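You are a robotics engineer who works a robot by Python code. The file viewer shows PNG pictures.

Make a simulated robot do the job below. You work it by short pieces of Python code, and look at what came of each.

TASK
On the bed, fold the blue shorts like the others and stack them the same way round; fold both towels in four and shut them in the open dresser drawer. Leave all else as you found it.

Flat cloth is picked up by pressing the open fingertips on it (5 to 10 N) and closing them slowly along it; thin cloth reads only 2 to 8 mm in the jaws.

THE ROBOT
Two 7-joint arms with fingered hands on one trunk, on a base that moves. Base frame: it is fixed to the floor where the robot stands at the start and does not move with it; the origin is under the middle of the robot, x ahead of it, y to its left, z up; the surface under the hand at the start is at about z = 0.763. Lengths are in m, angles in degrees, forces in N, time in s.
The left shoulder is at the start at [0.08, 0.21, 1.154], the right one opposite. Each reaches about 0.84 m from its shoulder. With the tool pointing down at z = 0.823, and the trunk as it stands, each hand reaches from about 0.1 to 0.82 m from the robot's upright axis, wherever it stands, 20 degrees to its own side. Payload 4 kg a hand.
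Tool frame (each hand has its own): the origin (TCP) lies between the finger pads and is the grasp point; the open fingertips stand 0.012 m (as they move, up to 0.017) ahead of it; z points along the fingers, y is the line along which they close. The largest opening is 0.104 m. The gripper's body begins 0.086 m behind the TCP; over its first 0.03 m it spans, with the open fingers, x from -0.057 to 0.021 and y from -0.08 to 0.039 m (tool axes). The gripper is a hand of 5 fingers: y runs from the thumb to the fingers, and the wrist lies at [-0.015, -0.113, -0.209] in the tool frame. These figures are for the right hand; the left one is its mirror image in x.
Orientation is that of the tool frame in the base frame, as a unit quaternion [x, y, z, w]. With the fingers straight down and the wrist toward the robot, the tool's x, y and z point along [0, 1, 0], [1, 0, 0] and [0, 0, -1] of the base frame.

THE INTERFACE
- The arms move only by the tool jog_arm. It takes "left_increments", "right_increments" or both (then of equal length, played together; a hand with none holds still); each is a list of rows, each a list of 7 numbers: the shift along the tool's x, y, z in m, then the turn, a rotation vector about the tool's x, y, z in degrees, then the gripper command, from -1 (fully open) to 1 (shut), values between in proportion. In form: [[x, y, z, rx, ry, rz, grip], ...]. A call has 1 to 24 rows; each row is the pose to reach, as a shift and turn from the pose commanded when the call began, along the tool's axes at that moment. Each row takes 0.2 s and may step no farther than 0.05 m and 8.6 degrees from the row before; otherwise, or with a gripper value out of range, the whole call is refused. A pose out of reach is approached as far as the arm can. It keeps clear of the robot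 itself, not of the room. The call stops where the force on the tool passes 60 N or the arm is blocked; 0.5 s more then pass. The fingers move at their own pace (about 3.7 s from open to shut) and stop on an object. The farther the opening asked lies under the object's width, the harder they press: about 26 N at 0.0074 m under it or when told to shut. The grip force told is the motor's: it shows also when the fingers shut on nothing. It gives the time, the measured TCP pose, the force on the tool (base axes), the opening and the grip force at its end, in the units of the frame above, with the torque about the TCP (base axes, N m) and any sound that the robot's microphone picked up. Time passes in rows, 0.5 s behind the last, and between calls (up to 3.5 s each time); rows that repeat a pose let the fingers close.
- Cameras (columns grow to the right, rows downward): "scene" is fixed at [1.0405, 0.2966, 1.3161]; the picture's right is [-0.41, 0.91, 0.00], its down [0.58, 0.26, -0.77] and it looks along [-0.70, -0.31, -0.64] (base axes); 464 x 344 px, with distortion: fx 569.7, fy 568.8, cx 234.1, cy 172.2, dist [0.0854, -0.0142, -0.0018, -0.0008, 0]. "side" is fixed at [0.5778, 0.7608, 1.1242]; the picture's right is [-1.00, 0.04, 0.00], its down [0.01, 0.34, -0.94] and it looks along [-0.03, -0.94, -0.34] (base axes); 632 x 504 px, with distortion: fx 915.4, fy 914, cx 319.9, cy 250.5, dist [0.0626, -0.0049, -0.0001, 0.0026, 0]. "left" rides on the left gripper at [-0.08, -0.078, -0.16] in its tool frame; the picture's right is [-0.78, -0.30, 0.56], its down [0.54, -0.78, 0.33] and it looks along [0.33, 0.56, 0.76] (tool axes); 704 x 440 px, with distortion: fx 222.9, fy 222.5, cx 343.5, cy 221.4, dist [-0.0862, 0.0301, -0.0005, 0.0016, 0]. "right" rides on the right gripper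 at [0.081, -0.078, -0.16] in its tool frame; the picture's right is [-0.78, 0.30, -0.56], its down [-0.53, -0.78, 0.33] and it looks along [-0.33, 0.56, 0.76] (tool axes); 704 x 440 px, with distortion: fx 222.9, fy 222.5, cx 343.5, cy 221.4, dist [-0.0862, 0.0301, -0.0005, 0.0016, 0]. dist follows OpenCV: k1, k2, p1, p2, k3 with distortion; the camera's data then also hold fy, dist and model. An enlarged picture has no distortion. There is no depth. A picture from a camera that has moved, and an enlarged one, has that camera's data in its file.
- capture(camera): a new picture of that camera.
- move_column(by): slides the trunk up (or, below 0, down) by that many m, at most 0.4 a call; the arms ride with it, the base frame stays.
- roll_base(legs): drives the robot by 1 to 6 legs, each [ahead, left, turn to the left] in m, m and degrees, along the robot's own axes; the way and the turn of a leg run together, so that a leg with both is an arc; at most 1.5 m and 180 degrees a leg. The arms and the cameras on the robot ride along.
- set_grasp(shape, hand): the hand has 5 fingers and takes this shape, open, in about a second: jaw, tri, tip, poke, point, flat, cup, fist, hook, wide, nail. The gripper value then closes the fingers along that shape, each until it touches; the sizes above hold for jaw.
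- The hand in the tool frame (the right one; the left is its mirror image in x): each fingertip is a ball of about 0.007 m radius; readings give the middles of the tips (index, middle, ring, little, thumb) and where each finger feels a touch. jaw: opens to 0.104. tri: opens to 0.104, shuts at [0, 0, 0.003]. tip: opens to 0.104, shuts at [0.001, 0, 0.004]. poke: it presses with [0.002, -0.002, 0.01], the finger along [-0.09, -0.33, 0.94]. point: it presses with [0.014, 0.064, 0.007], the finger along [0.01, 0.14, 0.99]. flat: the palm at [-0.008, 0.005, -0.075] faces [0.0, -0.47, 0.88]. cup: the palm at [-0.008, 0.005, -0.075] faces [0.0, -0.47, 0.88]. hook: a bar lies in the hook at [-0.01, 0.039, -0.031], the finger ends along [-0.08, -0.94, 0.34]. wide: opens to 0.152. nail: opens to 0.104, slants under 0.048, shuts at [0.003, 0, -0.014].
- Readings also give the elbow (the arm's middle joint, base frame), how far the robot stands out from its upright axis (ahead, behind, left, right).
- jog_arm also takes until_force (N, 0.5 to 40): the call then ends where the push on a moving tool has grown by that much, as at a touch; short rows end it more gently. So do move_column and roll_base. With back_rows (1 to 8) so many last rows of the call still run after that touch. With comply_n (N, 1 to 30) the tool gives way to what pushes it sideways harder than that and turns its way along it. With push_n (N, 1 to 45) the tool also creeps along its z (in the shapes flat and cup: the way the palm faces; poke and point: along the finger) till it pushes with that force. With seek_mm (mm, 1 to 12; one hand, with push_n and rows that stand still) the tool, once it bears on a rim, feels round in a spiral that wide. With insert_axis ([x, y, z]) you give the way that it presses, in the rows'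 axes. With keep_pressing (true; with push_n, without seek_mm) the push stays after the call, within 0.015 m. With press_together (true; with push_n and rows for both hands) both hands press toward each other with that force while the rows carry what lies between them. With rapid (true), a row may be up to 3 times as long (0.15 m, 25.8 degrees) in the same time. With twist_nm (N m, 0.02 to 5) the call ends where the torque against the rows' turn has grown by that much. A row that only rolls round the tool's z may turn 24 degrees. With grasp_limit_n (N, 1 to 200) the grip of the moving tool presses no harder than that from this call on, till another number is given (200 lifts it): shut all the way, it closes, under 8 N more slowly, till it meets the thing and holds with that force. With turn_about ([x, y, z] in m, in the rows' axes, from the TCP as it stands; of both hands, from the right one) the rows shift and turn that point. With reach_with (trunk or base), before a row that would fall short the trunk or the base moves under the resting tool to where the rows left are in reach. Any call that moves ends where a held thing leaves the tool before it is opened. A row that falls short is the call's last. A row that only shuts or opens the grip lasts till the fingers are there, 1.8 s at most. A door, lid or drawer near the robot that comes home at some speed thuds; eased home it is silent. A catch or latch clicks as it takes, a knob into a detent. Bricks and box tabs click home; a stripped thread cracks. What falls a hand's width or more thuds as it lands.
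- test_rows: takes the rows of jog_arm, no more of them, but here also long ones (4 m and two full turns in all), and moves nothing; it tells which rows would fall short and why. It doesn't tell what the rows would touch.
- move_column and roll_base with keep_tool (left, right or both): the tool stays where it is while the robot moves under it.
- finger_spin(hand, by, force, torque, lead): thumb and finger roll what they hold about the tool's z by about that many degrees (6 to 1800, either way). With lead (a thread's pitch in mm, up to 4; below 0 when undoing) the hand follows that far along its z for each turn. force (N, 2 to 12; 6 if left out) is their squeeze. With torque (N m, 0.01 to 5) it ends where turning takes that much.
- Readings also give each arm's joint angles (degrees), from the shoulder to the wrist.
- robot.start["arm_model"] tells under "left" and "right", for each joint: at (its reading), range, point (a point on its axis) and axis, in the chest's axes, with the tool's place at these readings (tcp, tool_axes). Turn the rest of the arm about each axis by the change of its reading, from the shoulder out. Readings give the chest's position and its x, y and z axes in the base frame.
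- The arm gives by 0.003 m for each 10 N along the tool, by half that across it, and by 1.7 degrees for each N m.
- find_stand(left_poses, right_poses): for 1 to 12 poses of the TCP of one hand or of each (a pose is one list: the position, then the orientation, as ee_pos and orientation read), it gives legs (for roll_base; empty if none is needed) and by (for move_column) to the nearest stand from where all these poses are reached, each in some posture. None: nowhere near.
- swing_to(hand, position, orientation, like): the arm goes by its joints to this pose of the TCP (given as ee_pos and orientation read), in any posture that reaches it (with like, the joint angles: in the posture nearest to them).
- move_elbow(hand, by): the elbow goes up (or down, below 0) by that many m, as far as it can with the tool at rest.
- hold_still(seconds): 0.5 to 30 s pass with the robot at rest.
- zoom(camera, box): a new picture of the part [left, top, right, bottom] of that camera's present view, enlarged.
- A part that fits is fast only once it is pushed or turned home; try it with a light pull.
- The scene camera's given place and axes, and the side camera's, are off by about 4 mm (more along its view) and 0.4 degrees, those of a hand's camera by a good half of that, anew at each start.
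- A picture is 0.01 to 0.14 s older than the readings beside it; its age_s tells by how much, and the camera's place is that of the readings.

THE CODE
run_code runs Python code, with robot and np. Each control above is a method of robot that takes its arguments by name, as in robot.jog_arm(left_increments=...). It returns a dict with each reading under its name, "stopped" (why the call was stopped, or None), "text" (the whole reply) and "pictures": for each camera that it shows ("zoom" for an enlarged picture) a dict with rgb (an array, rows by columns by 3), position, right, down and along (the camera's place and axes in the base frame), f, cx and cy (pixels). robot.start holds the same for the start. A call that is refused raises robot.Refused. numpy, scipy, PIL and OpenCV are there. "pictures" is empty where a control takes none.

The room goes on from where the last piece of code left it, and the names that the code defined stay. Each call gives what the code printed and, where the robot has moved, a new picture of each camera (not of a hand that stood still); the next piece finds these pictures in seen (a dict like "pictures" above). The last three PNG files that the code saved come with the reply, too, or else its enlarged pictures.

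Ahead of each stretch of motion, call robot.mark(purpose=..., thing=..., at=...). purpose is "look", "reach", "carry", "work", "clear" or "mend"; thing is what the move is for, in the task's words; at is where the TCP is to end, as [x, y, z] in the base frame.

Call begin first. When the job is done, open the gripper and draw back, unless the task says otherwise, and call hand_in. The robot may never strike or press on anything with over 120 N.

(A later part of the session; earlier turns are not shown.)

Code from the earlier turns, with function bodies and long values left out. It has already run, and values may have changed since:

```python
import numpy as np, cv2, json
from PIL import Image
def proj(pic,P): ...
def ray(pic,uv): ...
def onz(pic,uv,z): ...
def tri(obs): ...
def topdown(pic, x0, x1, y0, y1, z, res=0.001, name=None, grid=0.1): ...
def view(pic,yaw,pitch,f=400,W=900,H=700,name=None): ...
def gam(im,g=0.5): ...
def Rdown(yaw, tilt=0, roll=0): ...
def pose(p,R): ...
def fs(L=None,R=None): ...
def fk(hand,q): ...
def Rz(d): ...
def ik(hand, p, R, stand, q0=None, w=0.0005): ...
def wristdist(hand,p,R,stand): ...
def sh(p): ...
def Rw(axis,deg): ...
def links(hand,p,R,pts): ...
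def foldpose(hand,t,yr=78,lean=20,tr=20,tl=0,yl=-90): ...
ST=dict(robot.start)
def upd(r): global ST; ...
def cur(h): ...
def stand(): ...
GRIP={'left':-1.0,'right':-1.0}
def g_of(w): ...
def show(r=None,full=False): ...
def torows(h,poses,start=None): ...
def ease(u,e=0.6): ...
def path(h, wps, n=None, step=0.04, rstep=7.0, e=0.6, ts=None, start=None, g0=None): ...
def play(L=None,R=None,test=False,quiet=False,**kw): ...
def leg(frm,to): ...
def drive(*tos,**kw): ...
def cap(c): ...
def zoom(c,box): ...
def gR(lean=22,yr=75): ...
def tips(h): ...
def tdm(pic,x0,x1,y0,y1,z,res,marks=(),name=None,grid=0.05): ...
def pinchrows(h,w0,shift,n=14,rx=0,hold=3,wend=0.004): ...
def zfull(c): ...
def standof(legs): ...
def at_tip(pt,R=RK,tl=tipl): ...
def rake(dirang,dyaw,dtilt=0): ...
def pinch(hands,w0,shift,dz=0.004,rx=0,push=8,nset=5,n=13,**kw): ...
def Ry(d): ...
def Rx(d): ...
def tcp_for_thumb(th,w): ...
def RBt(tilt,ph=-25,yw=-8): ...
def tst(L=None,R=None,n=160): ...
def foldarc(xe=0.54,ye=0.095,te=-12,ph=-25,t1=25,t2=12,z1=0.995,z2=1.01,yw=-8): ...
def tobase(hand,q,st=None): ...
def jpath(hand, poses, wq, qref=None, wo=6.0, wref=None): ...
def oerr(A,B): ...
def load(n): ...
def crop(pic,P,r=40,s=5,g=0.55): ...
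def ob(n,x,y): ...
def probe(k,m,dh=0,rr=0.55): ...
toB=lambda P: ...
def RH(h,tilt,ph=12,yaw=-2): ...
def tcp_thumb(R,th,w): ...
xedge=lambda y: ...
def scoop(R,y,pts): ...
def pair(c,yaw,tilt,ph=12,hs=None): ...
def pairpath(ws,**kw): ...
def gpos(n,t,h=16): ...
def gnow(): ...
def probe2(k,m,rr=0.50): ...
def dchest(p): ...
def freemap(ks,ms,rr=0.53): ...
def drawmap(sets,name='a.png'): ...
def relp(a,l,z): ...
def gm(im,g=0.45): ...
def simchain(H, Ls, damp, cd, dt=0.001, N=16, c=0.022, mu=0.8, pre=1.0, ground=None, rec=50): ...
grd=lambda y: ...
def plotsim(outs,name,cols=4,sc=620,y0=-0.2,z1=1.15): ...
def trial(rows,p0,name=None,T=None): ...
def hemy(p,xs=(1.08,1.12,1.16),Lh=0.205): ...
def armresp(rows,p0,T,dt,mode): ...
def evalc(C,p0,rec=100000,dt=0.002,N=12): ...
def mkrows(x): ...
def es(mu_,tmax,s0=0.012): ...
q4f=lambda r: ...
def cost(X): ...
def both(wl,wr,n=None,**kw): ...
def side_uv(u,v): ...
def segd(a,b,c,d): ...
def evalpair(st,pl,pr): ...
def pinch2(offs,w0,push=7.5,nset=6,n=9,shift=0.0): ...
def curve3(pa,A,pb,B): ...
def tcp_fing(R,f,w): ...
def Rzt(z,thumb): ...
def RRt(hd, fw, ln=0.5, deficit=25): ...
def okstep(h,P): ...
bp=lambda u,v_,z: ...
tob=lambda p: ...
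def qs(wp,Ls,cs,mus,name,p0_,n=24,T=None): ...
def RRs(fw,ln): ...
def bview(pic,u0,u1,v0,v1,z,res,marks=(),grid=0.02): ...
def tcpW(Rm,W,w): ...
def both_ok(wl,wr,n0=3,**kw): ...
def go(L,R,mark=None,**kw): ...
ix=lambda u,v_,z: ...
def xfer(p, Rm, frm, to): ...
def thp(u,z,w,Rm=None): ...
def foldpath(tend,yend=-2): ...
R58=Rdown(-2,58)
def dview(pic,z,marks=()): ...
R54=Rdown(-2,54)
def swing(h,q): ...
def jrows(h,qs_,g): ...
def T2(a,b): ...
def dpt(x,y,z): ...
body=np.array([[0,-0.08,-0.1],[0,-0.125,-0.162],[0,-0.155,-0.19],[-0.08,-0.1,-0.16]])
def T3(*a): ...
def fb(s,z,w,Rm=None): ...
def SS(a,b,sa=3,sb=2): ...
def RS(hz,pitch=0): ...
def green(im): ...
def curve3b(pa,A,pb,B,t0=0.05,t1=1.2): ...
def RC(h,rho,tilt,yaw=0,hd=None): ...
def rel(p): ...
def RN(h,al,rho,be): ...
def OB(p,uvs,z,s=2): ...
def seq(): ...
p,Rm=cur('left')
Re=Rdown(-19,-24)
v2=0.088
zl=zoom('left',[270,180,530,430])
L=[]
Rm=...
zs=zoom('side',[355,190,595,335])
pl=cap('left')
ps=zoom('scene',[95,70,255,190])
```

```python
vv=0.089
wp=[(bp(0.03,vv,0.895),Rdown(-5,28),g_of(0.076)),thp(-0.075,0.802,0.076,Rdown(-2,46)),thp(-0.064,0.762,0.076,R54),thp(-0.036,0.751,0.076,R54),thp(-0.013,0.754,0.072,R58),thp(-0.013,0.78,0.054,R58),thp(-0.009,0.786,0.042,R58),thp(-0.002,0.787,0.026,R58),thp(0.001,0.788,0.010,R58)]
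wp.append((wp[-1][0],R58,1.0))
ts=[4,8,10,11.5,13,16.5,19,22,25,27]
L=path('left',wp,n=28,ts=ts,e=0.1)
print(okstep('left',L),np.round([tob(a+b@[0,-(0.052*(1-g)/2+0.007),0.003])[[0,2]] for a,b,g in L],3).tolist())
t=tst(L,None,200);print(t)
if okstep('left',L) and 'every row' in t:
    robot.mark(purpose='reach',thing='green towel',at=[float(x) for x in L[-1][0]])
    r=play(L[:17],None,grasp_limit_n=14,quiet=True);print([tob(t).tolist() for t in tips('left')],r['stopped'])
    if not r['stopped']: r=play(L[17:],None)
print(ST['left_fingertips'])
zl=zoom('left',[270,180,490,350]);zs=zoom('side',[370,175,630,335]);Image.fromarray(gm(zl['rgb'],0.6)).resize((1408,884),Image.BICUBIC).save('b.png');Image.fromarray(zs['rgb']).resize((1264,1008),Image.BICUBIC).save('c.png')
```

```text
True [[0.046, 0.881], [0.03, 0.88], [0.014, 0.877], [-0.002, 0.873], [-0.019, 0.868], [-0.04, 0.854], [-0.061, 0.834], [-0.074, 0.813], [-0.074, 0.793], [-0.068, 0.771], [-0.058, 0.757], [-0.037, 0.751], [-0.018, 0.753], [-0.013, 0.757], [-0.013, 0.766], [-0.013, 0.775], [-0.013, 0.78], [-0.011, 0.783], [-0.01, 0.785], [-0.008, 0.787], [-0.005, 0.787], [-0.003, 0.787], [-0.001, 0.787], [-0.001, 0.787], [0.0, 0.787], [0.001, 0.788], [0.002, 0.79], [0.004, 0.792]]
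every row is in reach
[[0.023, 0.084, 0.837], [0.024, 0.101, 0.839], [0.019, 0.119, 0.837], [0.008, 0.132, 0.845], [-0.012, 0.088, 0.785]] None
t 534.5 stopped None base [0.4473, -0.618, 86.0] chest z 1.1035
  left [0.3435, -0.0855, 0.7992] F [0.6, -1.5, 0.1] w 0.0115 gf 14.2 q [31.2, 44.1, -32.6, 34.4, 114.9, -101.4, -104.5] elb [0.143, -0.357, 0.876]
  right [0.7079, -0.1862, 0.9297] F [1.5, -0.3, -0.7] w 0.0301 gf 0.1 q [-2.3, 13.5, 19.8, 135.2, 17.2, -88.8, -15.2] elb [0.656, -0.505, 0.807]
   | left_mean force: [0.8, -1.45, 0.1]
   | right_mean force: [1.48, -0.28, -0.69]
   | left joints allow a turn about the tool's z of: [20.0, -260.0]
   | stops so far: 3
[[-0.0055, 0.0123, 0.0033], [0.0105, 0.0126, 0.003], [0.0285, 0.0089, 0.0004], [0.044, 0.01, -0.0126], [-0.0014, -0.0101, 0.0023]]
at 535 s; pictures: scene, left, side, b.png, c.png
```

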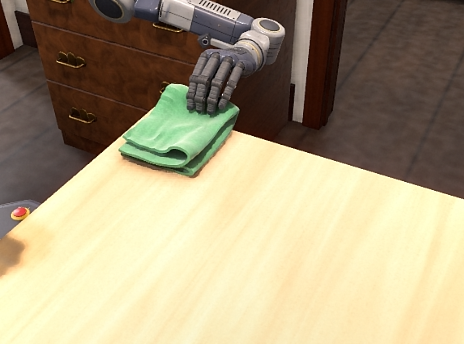

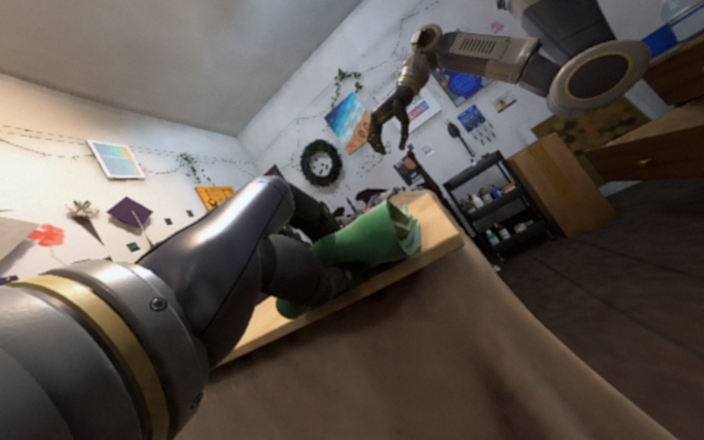

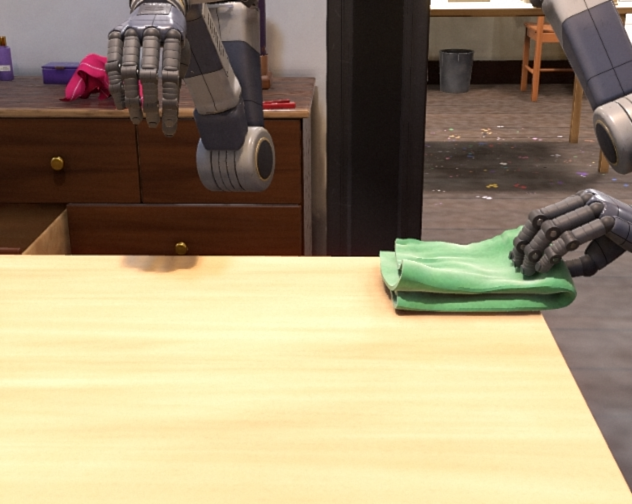

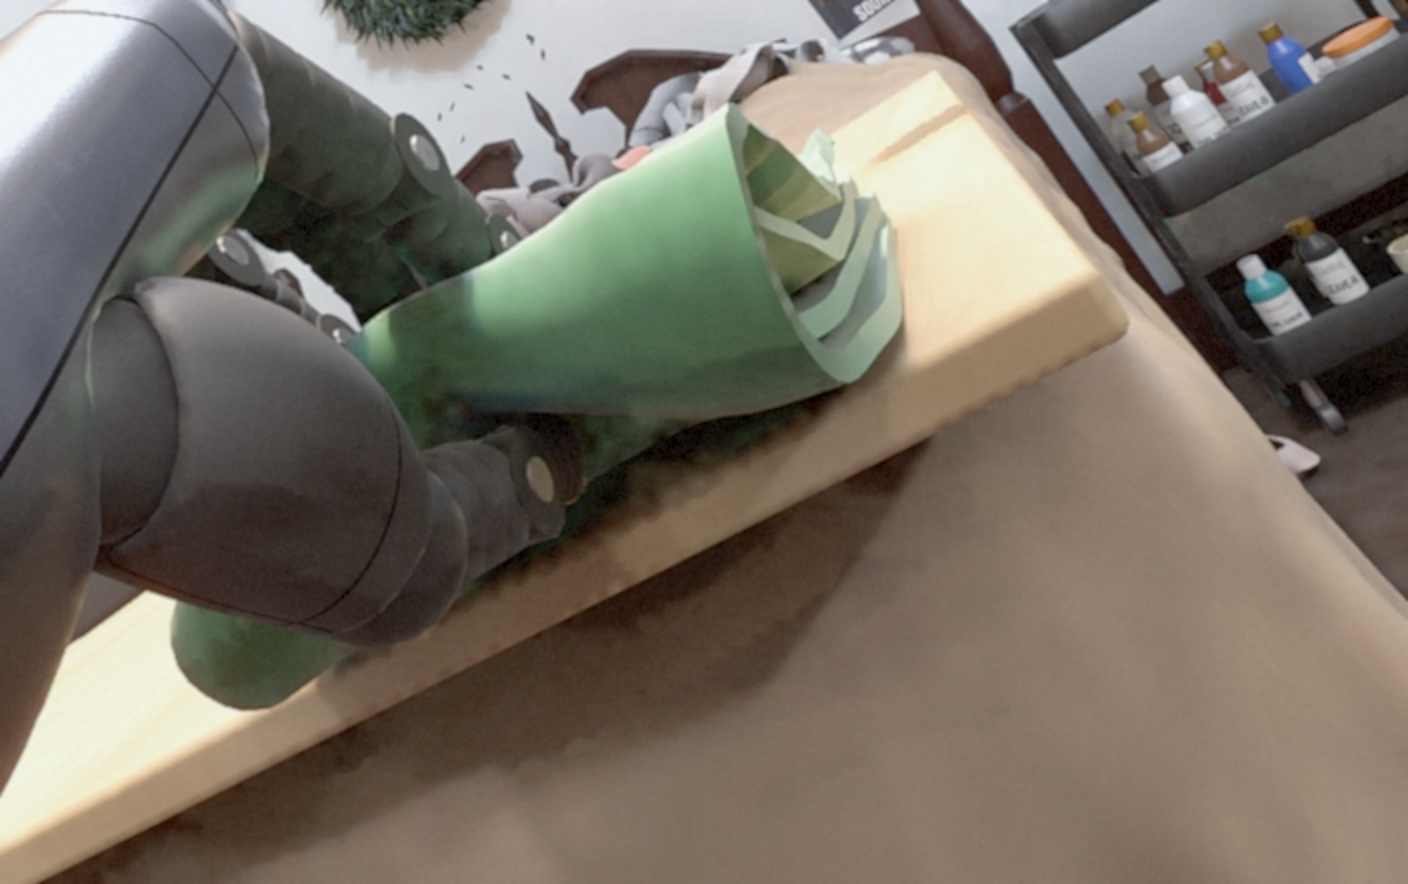

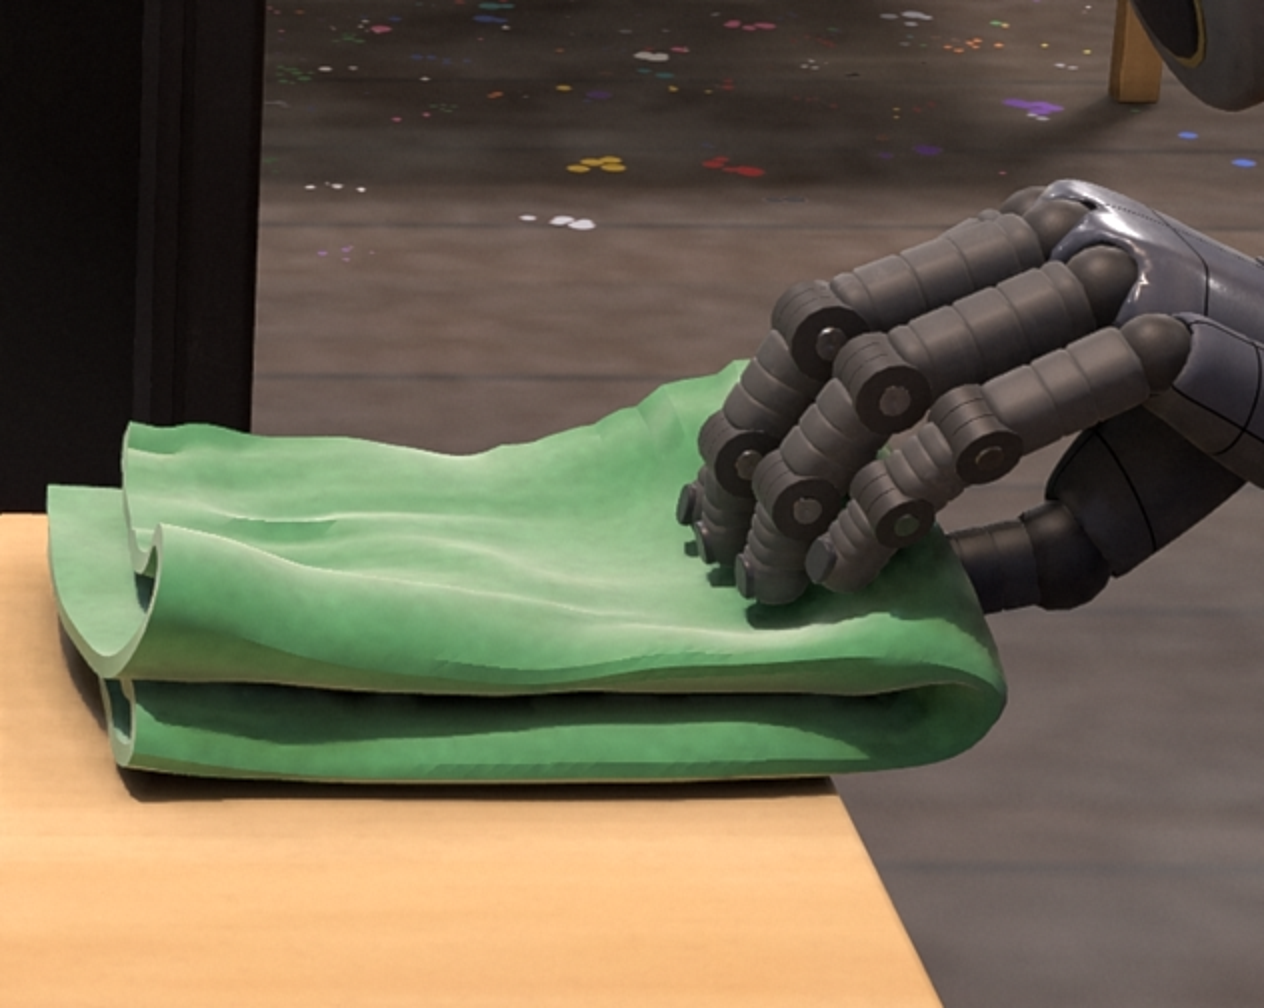

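```python
p=cur('left')[0];hd=stand()[2]
L,_=both_ok([(p+[0.012,0,0.05],Rdown(0,55),1.0),(p+[0.035,-0.01,0.16],Rdown(14,42),1.0),(relp(0.50,0.13,0.985),Rdown(hd,28),1.0)],None,18,ts=[1,2.6,6])
o_,Q=jpath('left',L,[.005]*7);print(len(L),Q[::3].round(0),Q[-1].round(0))
r=go(L,None,('carry','green towel',[1.31,-1.2,0.34]))
print(ST['left_fingertips'])
zs=zoom('side',[400,50,632,280]);Image.fromarray(zs['rgb']).resize((1264,1008),Image.BICUBIC).save('c.png')
```

```text
21 [[  32.   44.  -33.   37.  115. -101. -103.]
 [  34.   42.  -33.   48.  113.  -97.  -95.]
 [  38.   40.  -34.   71.  107.  -86.  -75.]
 [  42.   40.  -36.   92.   93.  -76.  -50.]
 [  43.   34.  -39.  114.   62.  -69.  -20.]
 [  35.   33.  -41.  125.   28.  -76.    9.]
 [  26.   37.  -44.  127.    6.  -89.   25.]] [ 23.  40. -45. 127.  -1. -96.  30.]
t 539.2 stopped None base [0.4473, -0.618, 86.0] chest z 1.1036
  left [0.3531, -0.1104, 0.9863] F [-1.3, -1.0, 0.0] w 0.0094 gf 14.0 q [25.7, 41.7, -48.3, 126.9, 0.9, -95.9, 33.0] elb [0.159, -0.356, 0.871]
  right [0.7082, -0.1863, 0.9296] F [1.6, -0.1, -0.9] w 0.0301 gf 0.1 q [-2.4, 13.4, 19.7, 135.2, 17.2, -88.7, -15.2] elb [0.656, -0.506, 0.808]
   | left joints allow a turn about the tool's z of: [240.0, -190.0]
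   | stops so far: 3
[[-0.0059, 0.0115, 0.0041], [0.0104, 0.0116, 0.003], [0.0273, 0.0076, 0.0002], [0.0432, 0.0078, -0.0122], [0.0021, -0.0109, 0.0016]]
at 540 s; pictures: scene, left, side, c.png
```

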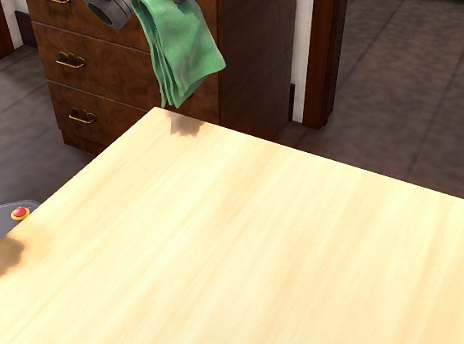

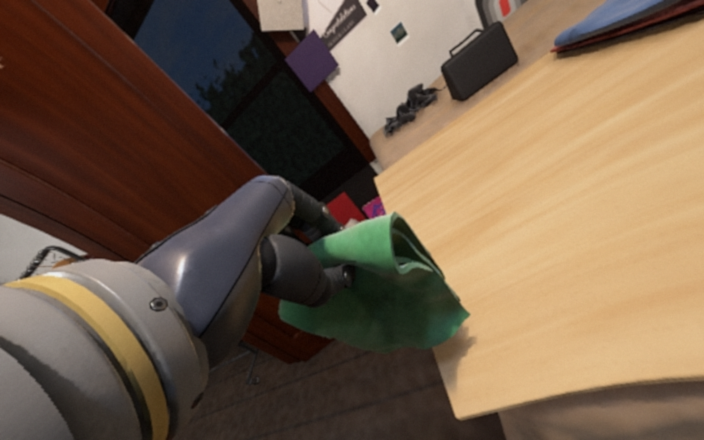

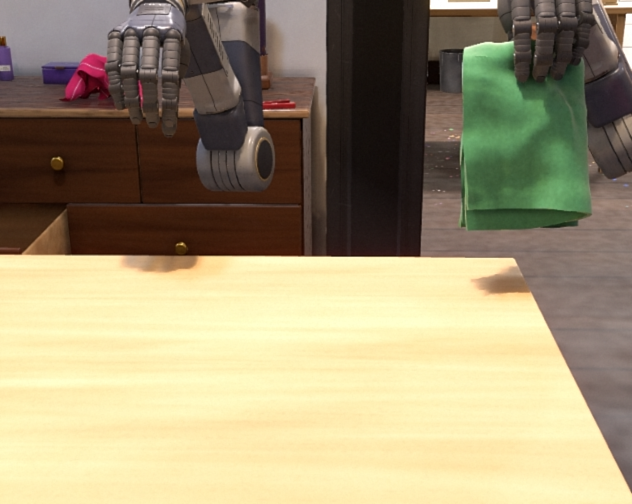

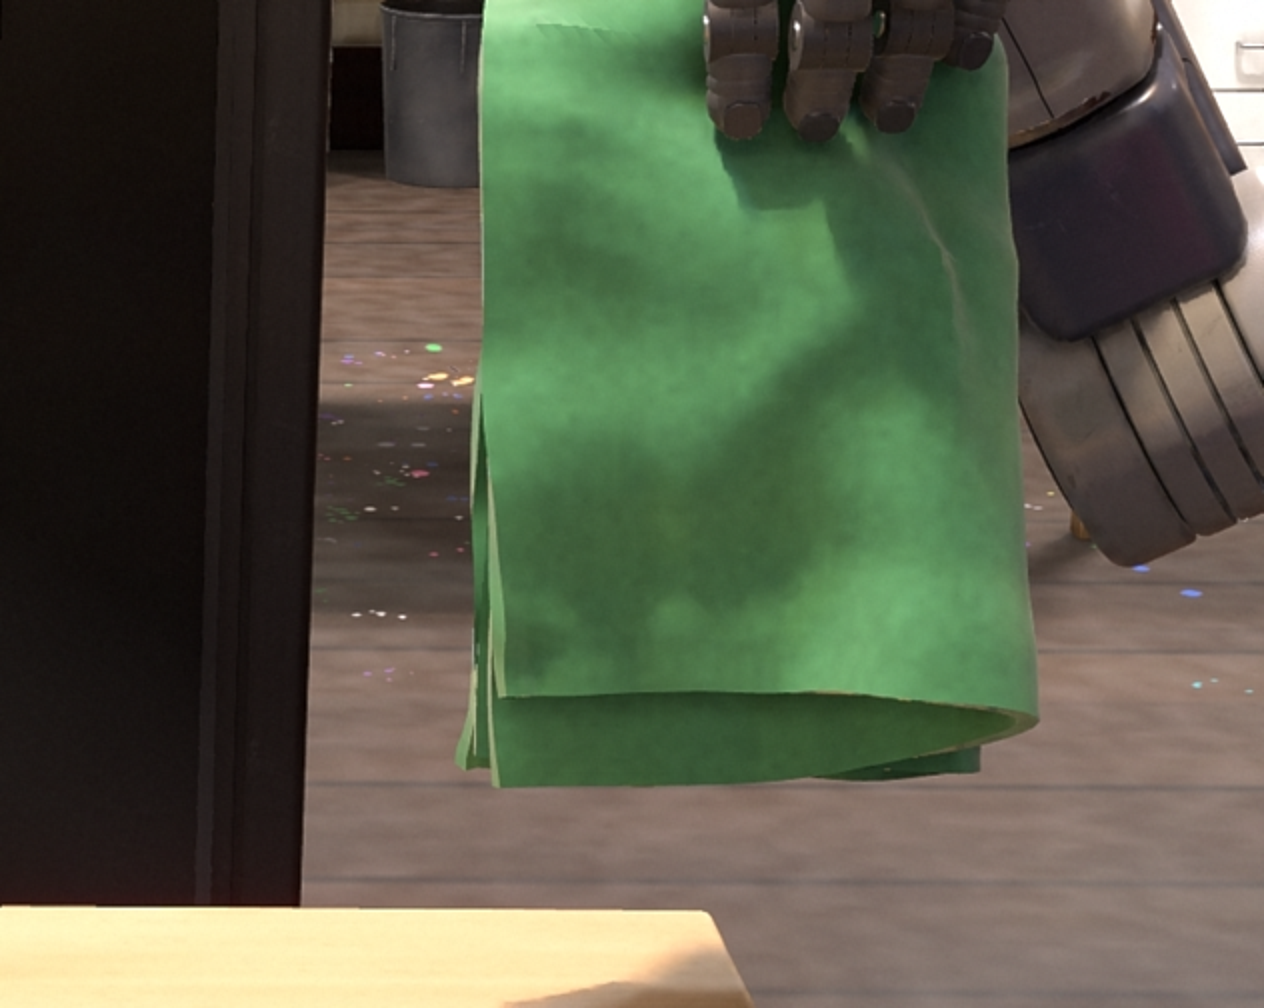

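```python
print(leg(stand(),(0.78,-0.745,-6)),leg((0.78,-0.745,-6),(1.20,-0.675,-94)))
r=drive((0.78,-0.745,-6),(1.20,-0.675,-94))
print(ST['left_fingertips'],ST['stands out'])
pl=cap('left');pr=cap('right')
Image.fromarray(gm(pl['rgb'],0.6)).resize((1408,880)).save('a.png');Image.fromarray(gm(pr['rgb'],0.6)).resize((1408,880)).save('b.png')
```

```text
[0.19333995215250496, -0.3472651955026453, -92.0] [0.23917237900783328, 0.40542423691029694, -88.0]
t 548.5 stopped None base [1.1932, -0.6761, -94.7] chest z 1.1036
  left [1.28, -1.1889, 0.9853] F [-0.2, 0.8, -0.6] w 0.0094 gf 14.3 q [25.8, 41.5, -48.4, 126.9, 0.9, -95.8, 32.8] elb [1.476, -0.944, 0.87]
  right [0.9256, -1.11, 0.9297] F [-1.7, 0.4, 2.2] w 0.0301 gf 0.1 q [-2.4, 13.5, 19.7, 135.1, 17.0, -88.8, -15.2] elb [0.98, -0.791, 0.808]
   | stops so far: 3
   | cut short: leg 1, 2
[[-0.0059, 0.0115, 0.0041], [0.0111, 0.0104, 0.0026], [0.0275, 0.0057, 0.0005], [0.0432, 0.0078, -0.0122], [-0.0025, -0.0105, 0.002]] [0.54, 0.27, 0.37, 0.31]
at 549 s; pictures: scene, right, left, side, a.png, b.png
```

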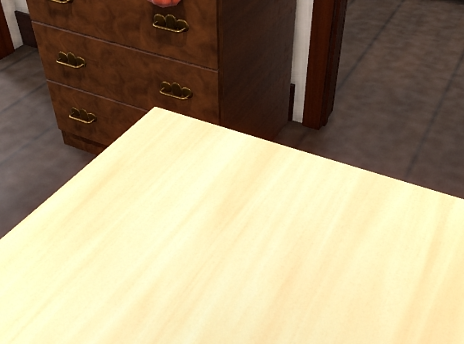

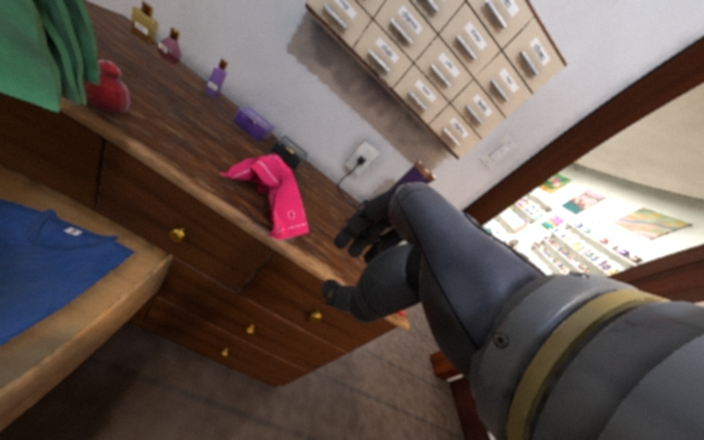

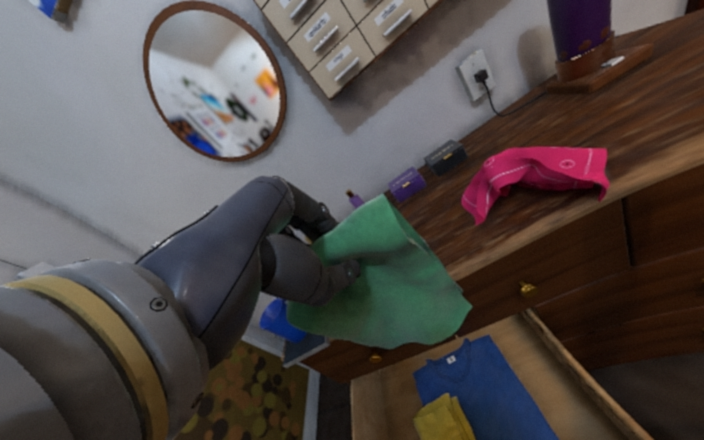

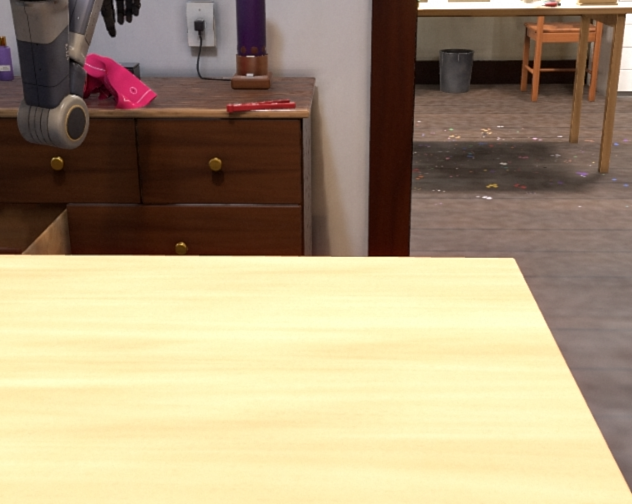

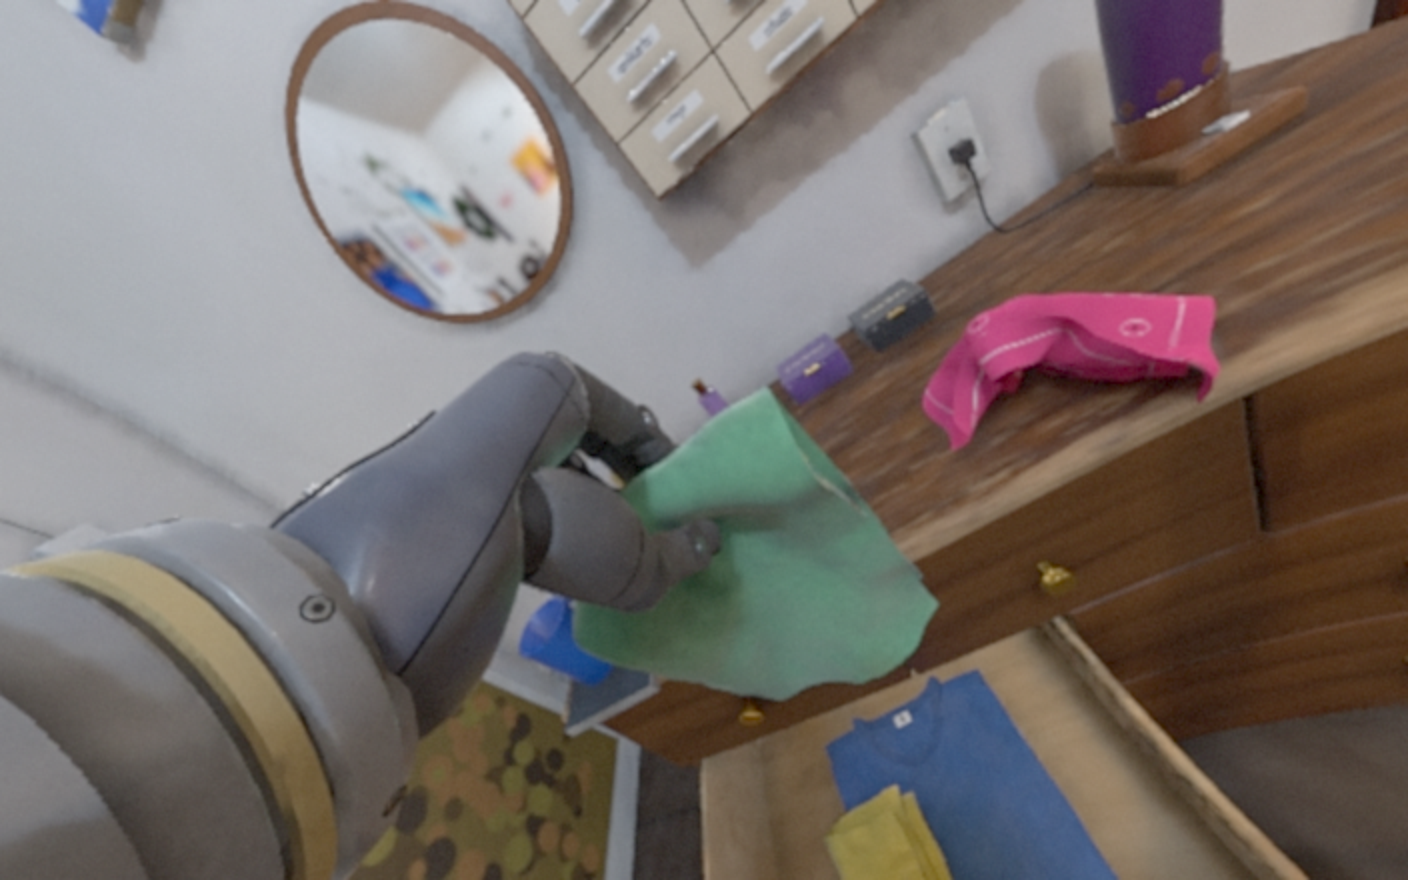

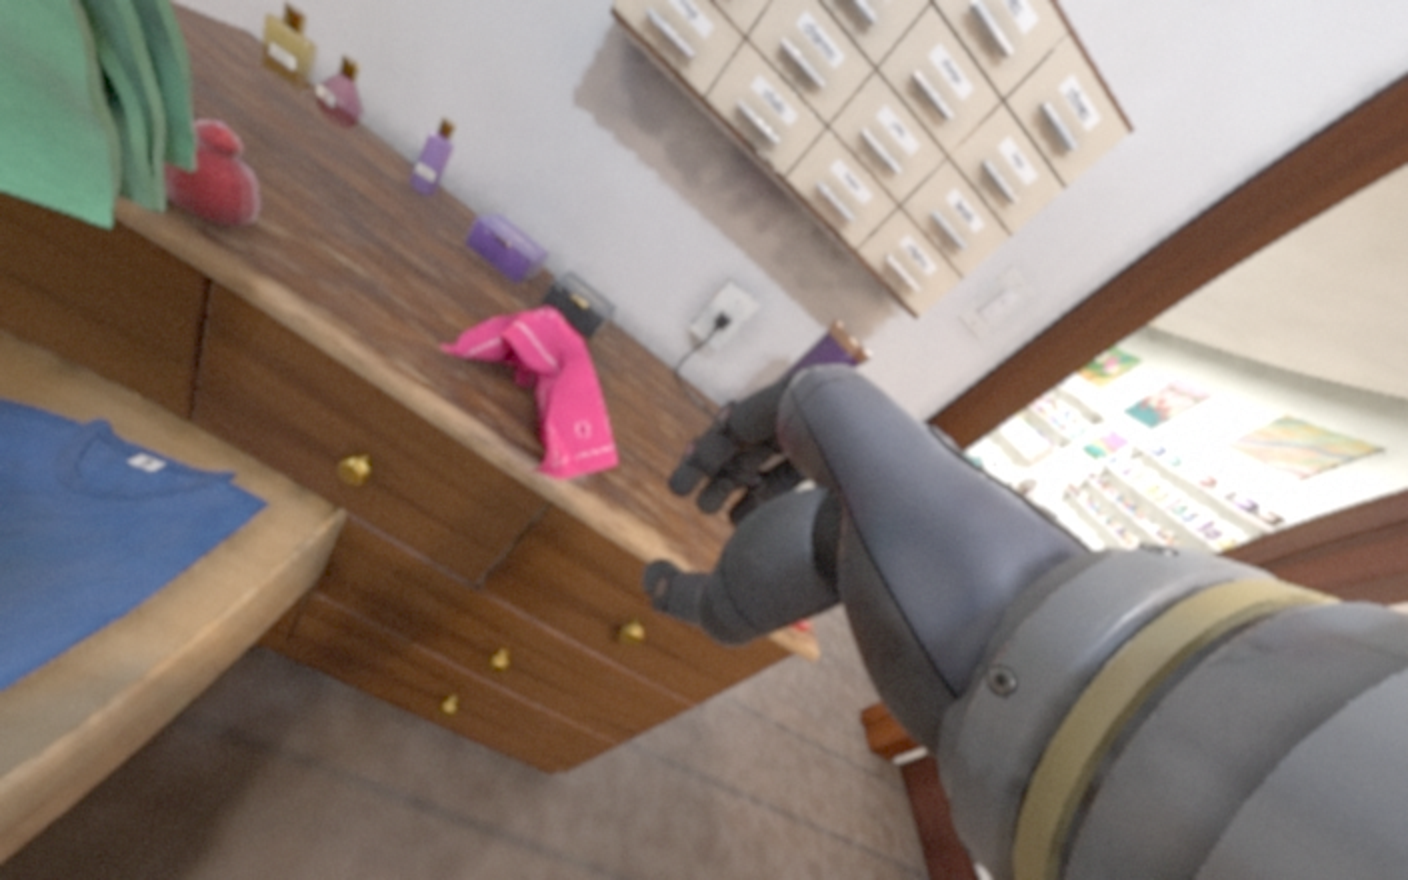

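```python
for nm,a,b in [('label',(902,719),(146,462)),('knob',(1053,577),(356,469)),('shirt corner',(978,671),(266,503)),('side/carcass',(1058,617),(346,511)),('packet corner',(937,604),(111,227))]:
    print(nm,*T2(a,b))
print(onz(pl,np.array([[895,786],[913,795],[948,879],[827,836]])/2,0.325).round(3))
DZ=0.19;X=1.305
lay=[(dpt(X,-1.225,0.60),Rdown(-94,30)),(dpt(X,-1.27,0.505),Rdown(-94,31)),(dpt(X,-1.305,0.472),Rdown(-94,31)),(dpt(X,-1.288,0.432),Rdown(-94,21)),(dpt(X,-1.238,0.379),Rdown(-94,4)),(dpt(X,-1.19,0.342),Rdown(-94,-10))]
rel_=[(dpt(X,-1.135,0.36),Rdown(-94,-26)),(dpt(X,-1.16,0.47),Rdown(-94,-14))]
P=path('left',[(p+[0,0,DZ],R,1.0) for p,R in lay+rel_],n=24,start=(cur('left')[0],cur('left')[1]))
print(tst(P,None,300));o,Q=jpath('left',P,[.005]*7);print(Q.round(0)[::3])
for p,R in lay+rel_: print((p+body@R.T)[:,1:].round(3).tolist())
```

```text
label [ 1.381 -1.401  0.3  ] [0.0004 0.0004]
knob [ 1.117 -1.323  0.593] [0.0014 0.0014]
shirt corner [ 1.24  -1.411  0.312] [0.0005 0.0005]
side/carcass [ 1.121 -1.354  0.467] [0.0019 0.0019]
packet corner [ 1.22  -1.201  0.831] [0.0039 0.0039]
[[ 1.426 -1.312  0.325]
 [ 1.407 -1.295  0.325]
 [ 1.408 -1.208  0.325]
 [ 1.549 -1.286  0.325]]
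every row is in reach
[[ 28.  37. -51. 127.  -1. -92.  32.]
 [ 39.  18. -58. 124. -10. -72.  24.]
 [ 47.  -0. -57. 111. -13. -45.  13.]
 [ 42.   6. -55.  85. -26. -24.  33.]
 [ 33.  17. -55.  69. -16. -31.  38.]
 [ 32.  19. -58.  64.   3. -47.  27.]
 [ 32.  21. -57.  68.  13. -70.  22.]
 [ 38.  16. -57.  84.   7. -75.  20.]]
[[-1.106, 0.647], [-1.036, 0.678], [-0.996, 0.687], [-1.053, 0.689]]
[[-1.15, 0.55], [-1.08, 0.579], [-1.04, 0.588], [-1.097, 0.591]]
[[-1.185, 0.517], [-1.115, 0.546], [-1.075, 0.555], [-1.132, 0.558]]
[[-1.178, 0.497], [-1.114, 0.538], [-1.076, 0.554], [-1.132, 0.546]]
[[-1.151, 0.473], [-1.102, 0.532], [-1.071, 0.558], [-1.122, 0.532]]
[[-1.129, 0.454], [-1.095, 0.523], [-1.071, 0.556], [-1.114, 0.517]]
[[-1.107, 0.485], [-1.094, 0.56], [-1.079, 0.599], [-1.11, 0.548]]
[[-1.107, 0.586], [-1.078, 0.657], [-1.056, 0.692], [-1.096, 0.649]]
at 551 s; pictures: scene, side
```

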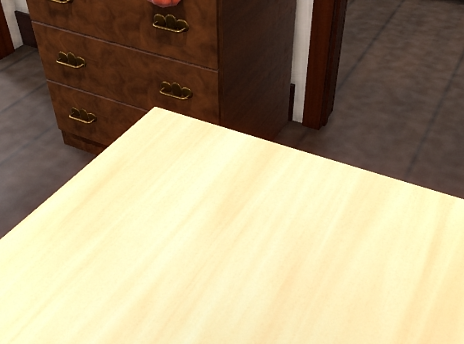

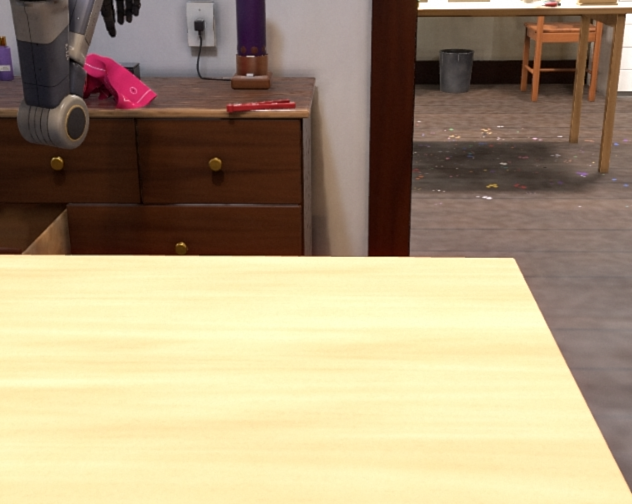

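```python
X=1.312
robot.mark(purpose='carry',thing='green towel',at=[float(x) for x in dpt(X,-1.19,0.352)])
r=upd(robot.move_column(by=-DZ));show(r)
lay=[(dpt(X,-1.235,0.62),Rdown(-94,30)),(dpt(X,-1.275,0.525),Rdown(-94,31)),(dpt(X,-1.305,0.488),Rdown(-94,31)),(dpt(X,-1.29,0.448),Rdown(-94,21)),(dpt(X,-1.24,0.393),Rdown(-94,4)),(dpt(X,-1.19,0.352),Rdown(-94,-11))]
L=path('left',[(p,R,1.0) for p,R in lay],n=24,ts=[6,9.5,12,15.5,20,24],e=0.35)
print(okstep('left',L));print([p.round(3).tolist()[1:] for p,_,_ in L])
if okstep('left',L) and not r['stopped']: r=go(L,None)
pl=cap('left');pr=cap('right')
Image.fromarray(gm(pl['rgb'],0.6)).resize((1408,880)).save('a.png')
```

```text
t 554.0 stopped None base [1.1933, -0.6762, -94.7] chest z 0.9135
  left [1.2796, -1.1886, 0.7962] F [0.0, 1.0, -1.2] w 0.0094 gf 13.9 q [25.7, 41.7, -48.3, 126.9, 1.0, -95.9, 32.9] elb [1.476, -0.945, 0.681]
  right [0.9255, -1.1092, 0.7406] F [-0.2, 0.4, 2.1] w 0.0301 gf 0.1 q [-2.3, 13.7, 19.6, 135.2, 17.0, -89.0, -15.1] elb [0.98, -0.792, 0.618]
   | stops so far: 3
True
[[-1.193, 0.775], [-1.197, 0.752], [-1.203, 0.728], [-1.21, 0.701], [-1.218, 0.674], [-1.227, 0.645], [-1.237, 0.615], [-1.249, 0.582], [-1.262, 0.549], [-1.276, 0.523], [-1.294, 0.504], [-1.305, 0.488], [-1.303, 0.474], [-1.297, 0.461], [-1.29, 0.447], [-1.28, 0.433], [-1.268, 0.419], [-1.254, 0.406], [-1.241, 0.394], [-1.23, 0.384], [-1.219, 0.374], [-1.209, 0.366], [-1.199, 0.359], [-1.19, 0.352]]
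t 559.4 stopped None base [1.1933, -0.6762, -94.7] chest z 0.9139
  left [1.3128, -1.1898, 0.3513] F [0.2, -1.3, 1.1] w 0.0094 gf 13.9 q [35.9, 21.6, -62.4, 65.1, 8.3, -52.1, 25.7] elb [1.462, -0.852, 0.632]
  right [0.9255, -1.1094, 0.7398] F [-0.3, 0.5, 1.8] w 0.0301 gf 0.1 q [-2.3, 13.4, 19.6, 135.1, 17.1, -88.7, -15.1] elb [0.98, -0.791, 0.618]
   | left joints allow a turn about the tool's z of: [90.0, -90.0]
   | stops so far: 3
at 560 s; pictures: scene, right, left, side, a.png
```

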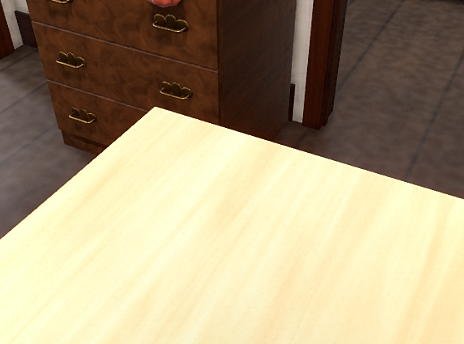

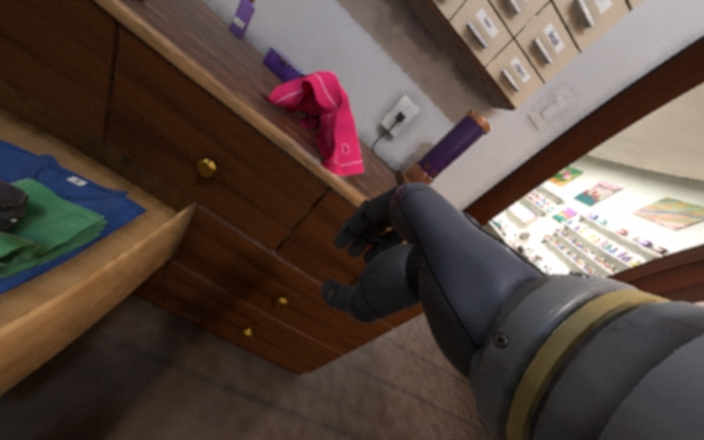

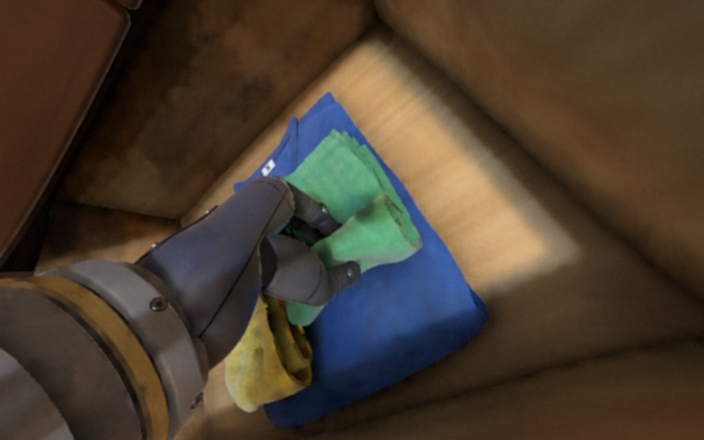

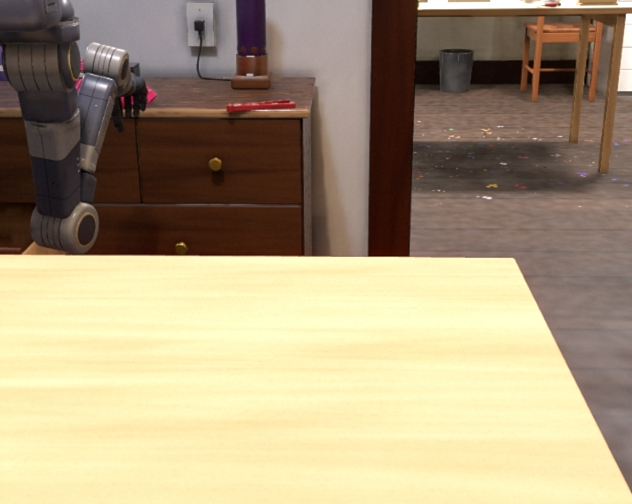

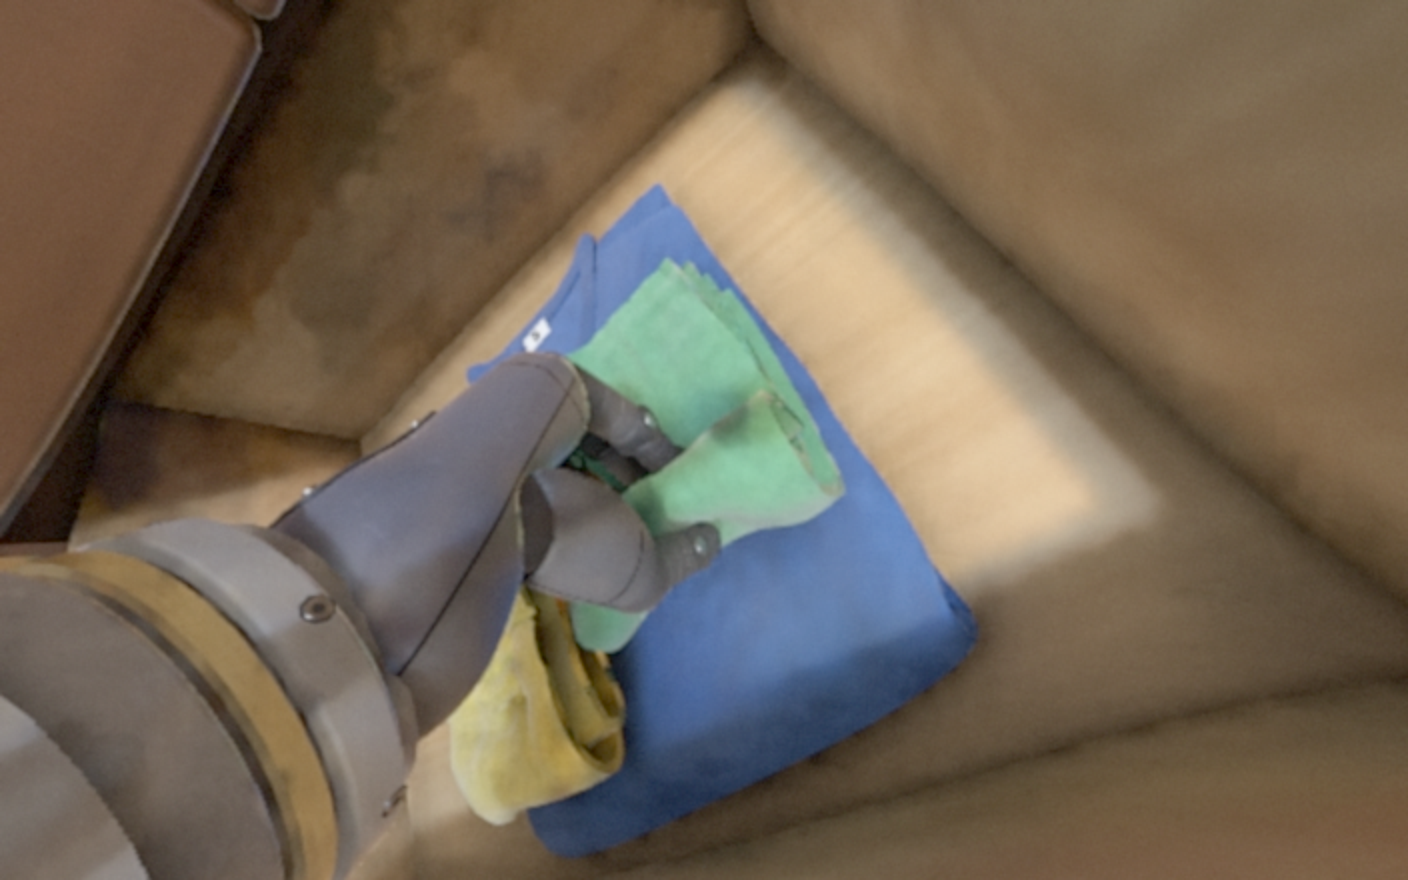

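```python
GRIP['left']=g_of(0.010)
L=path('left',[(dpt(X,-1.176,0.354),Rdown(-94,-15),g_of(0.026)),(dpt(X,-1.152,0.36),Rdown(-94,-22),g_of(0.042)),(dpt(X,-1.133,0.372),Rdown(-94,-27),g_of(0.052)),(dpt(X,-1.135,0.41),Rdown(-94,-24),g_of(0.052)),(dpt(X,-1.16,0.49),Rdown(-94,-10),g_of(0.052))],n=16,ts=[3.5,6.5,9,11.5,16],e=0.0)
print(okstep('left',L))
for p,R,g in L[::3]: print(p.round(3),(p+body@R.T)[:,1:].round(3).tolist())
r=go(L,None,('clear','green towel'))
pl=cap('left');pr=cap('right')
Image.fromarray(gm(pl['rgb'],0.6)).resize((1408,880)).save('a.png')
im=tdm(pl,1.12,1.65,-1.48,-1.03,0.335,0.0006);Image.fromarray(gm(im,0.6)).save('b.png')
```

```text
True
[ 1.313 -1.187  0.352] [[-1.13, 0.466], [-1.099, 0.536], [-1.076, 0.57], [-1.117, 0.529]]
[ 1.314 -1.173  0.355] [[-1.124, 0.473], [-1.098, 0.545], [-1.077, 0.58], [-1.116, 0.536]]
[ 1.316 -1.148  0.362] [[-1.113, 0.485], [-1.096, 0.56], [-1.079, 0.597], [-1.112, 0.548]]
[ 1.317 -1.133  0.384] [[-1.105, 0.509], [-1.091, 0.584], [-1.077, 0.623], [-1.107, 0.572]]
[ 1.316 -1.139  0.435] [[-1.097, 0.556], [-1.075, 0.629], [-1.056, 0.666], [-1.093, 0.619]]
[ 1.315 -1.16   0.49 ] [[-1.099, 0.602], [-1.065, 0.671], [-1.041, 0.704], [-1.084, 0.665]]
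t 563.2 stopped None base [1.1933, -0.6762, -94.7] chest z 0.9139
  left [1.3146, -1.1606, 0.4902] F [-2.1, 0.7, -1.7] w 0.0495 gf 0.0 q [44.3, 18.7, -62.4, 95.5, 6.9, -78.7, 21.6] elb [1.464, -0.83, 0.627]
  right [0.9255, -1.1094, 0.7397] F [-0.2, 0.8, 1.7] w 0.0301 gf 0.0 q [-2.3, 13.4, 19.6, 135.1, 17.1, -88.6, -15.1] elb [0.98, -0.791, 0.618]
   | left joints allow a turn about the tool's z of: [180.0, -70.0]
   | stops so far: 3
at 563 s; pictures: scene, left, side, a.png, b.png
```

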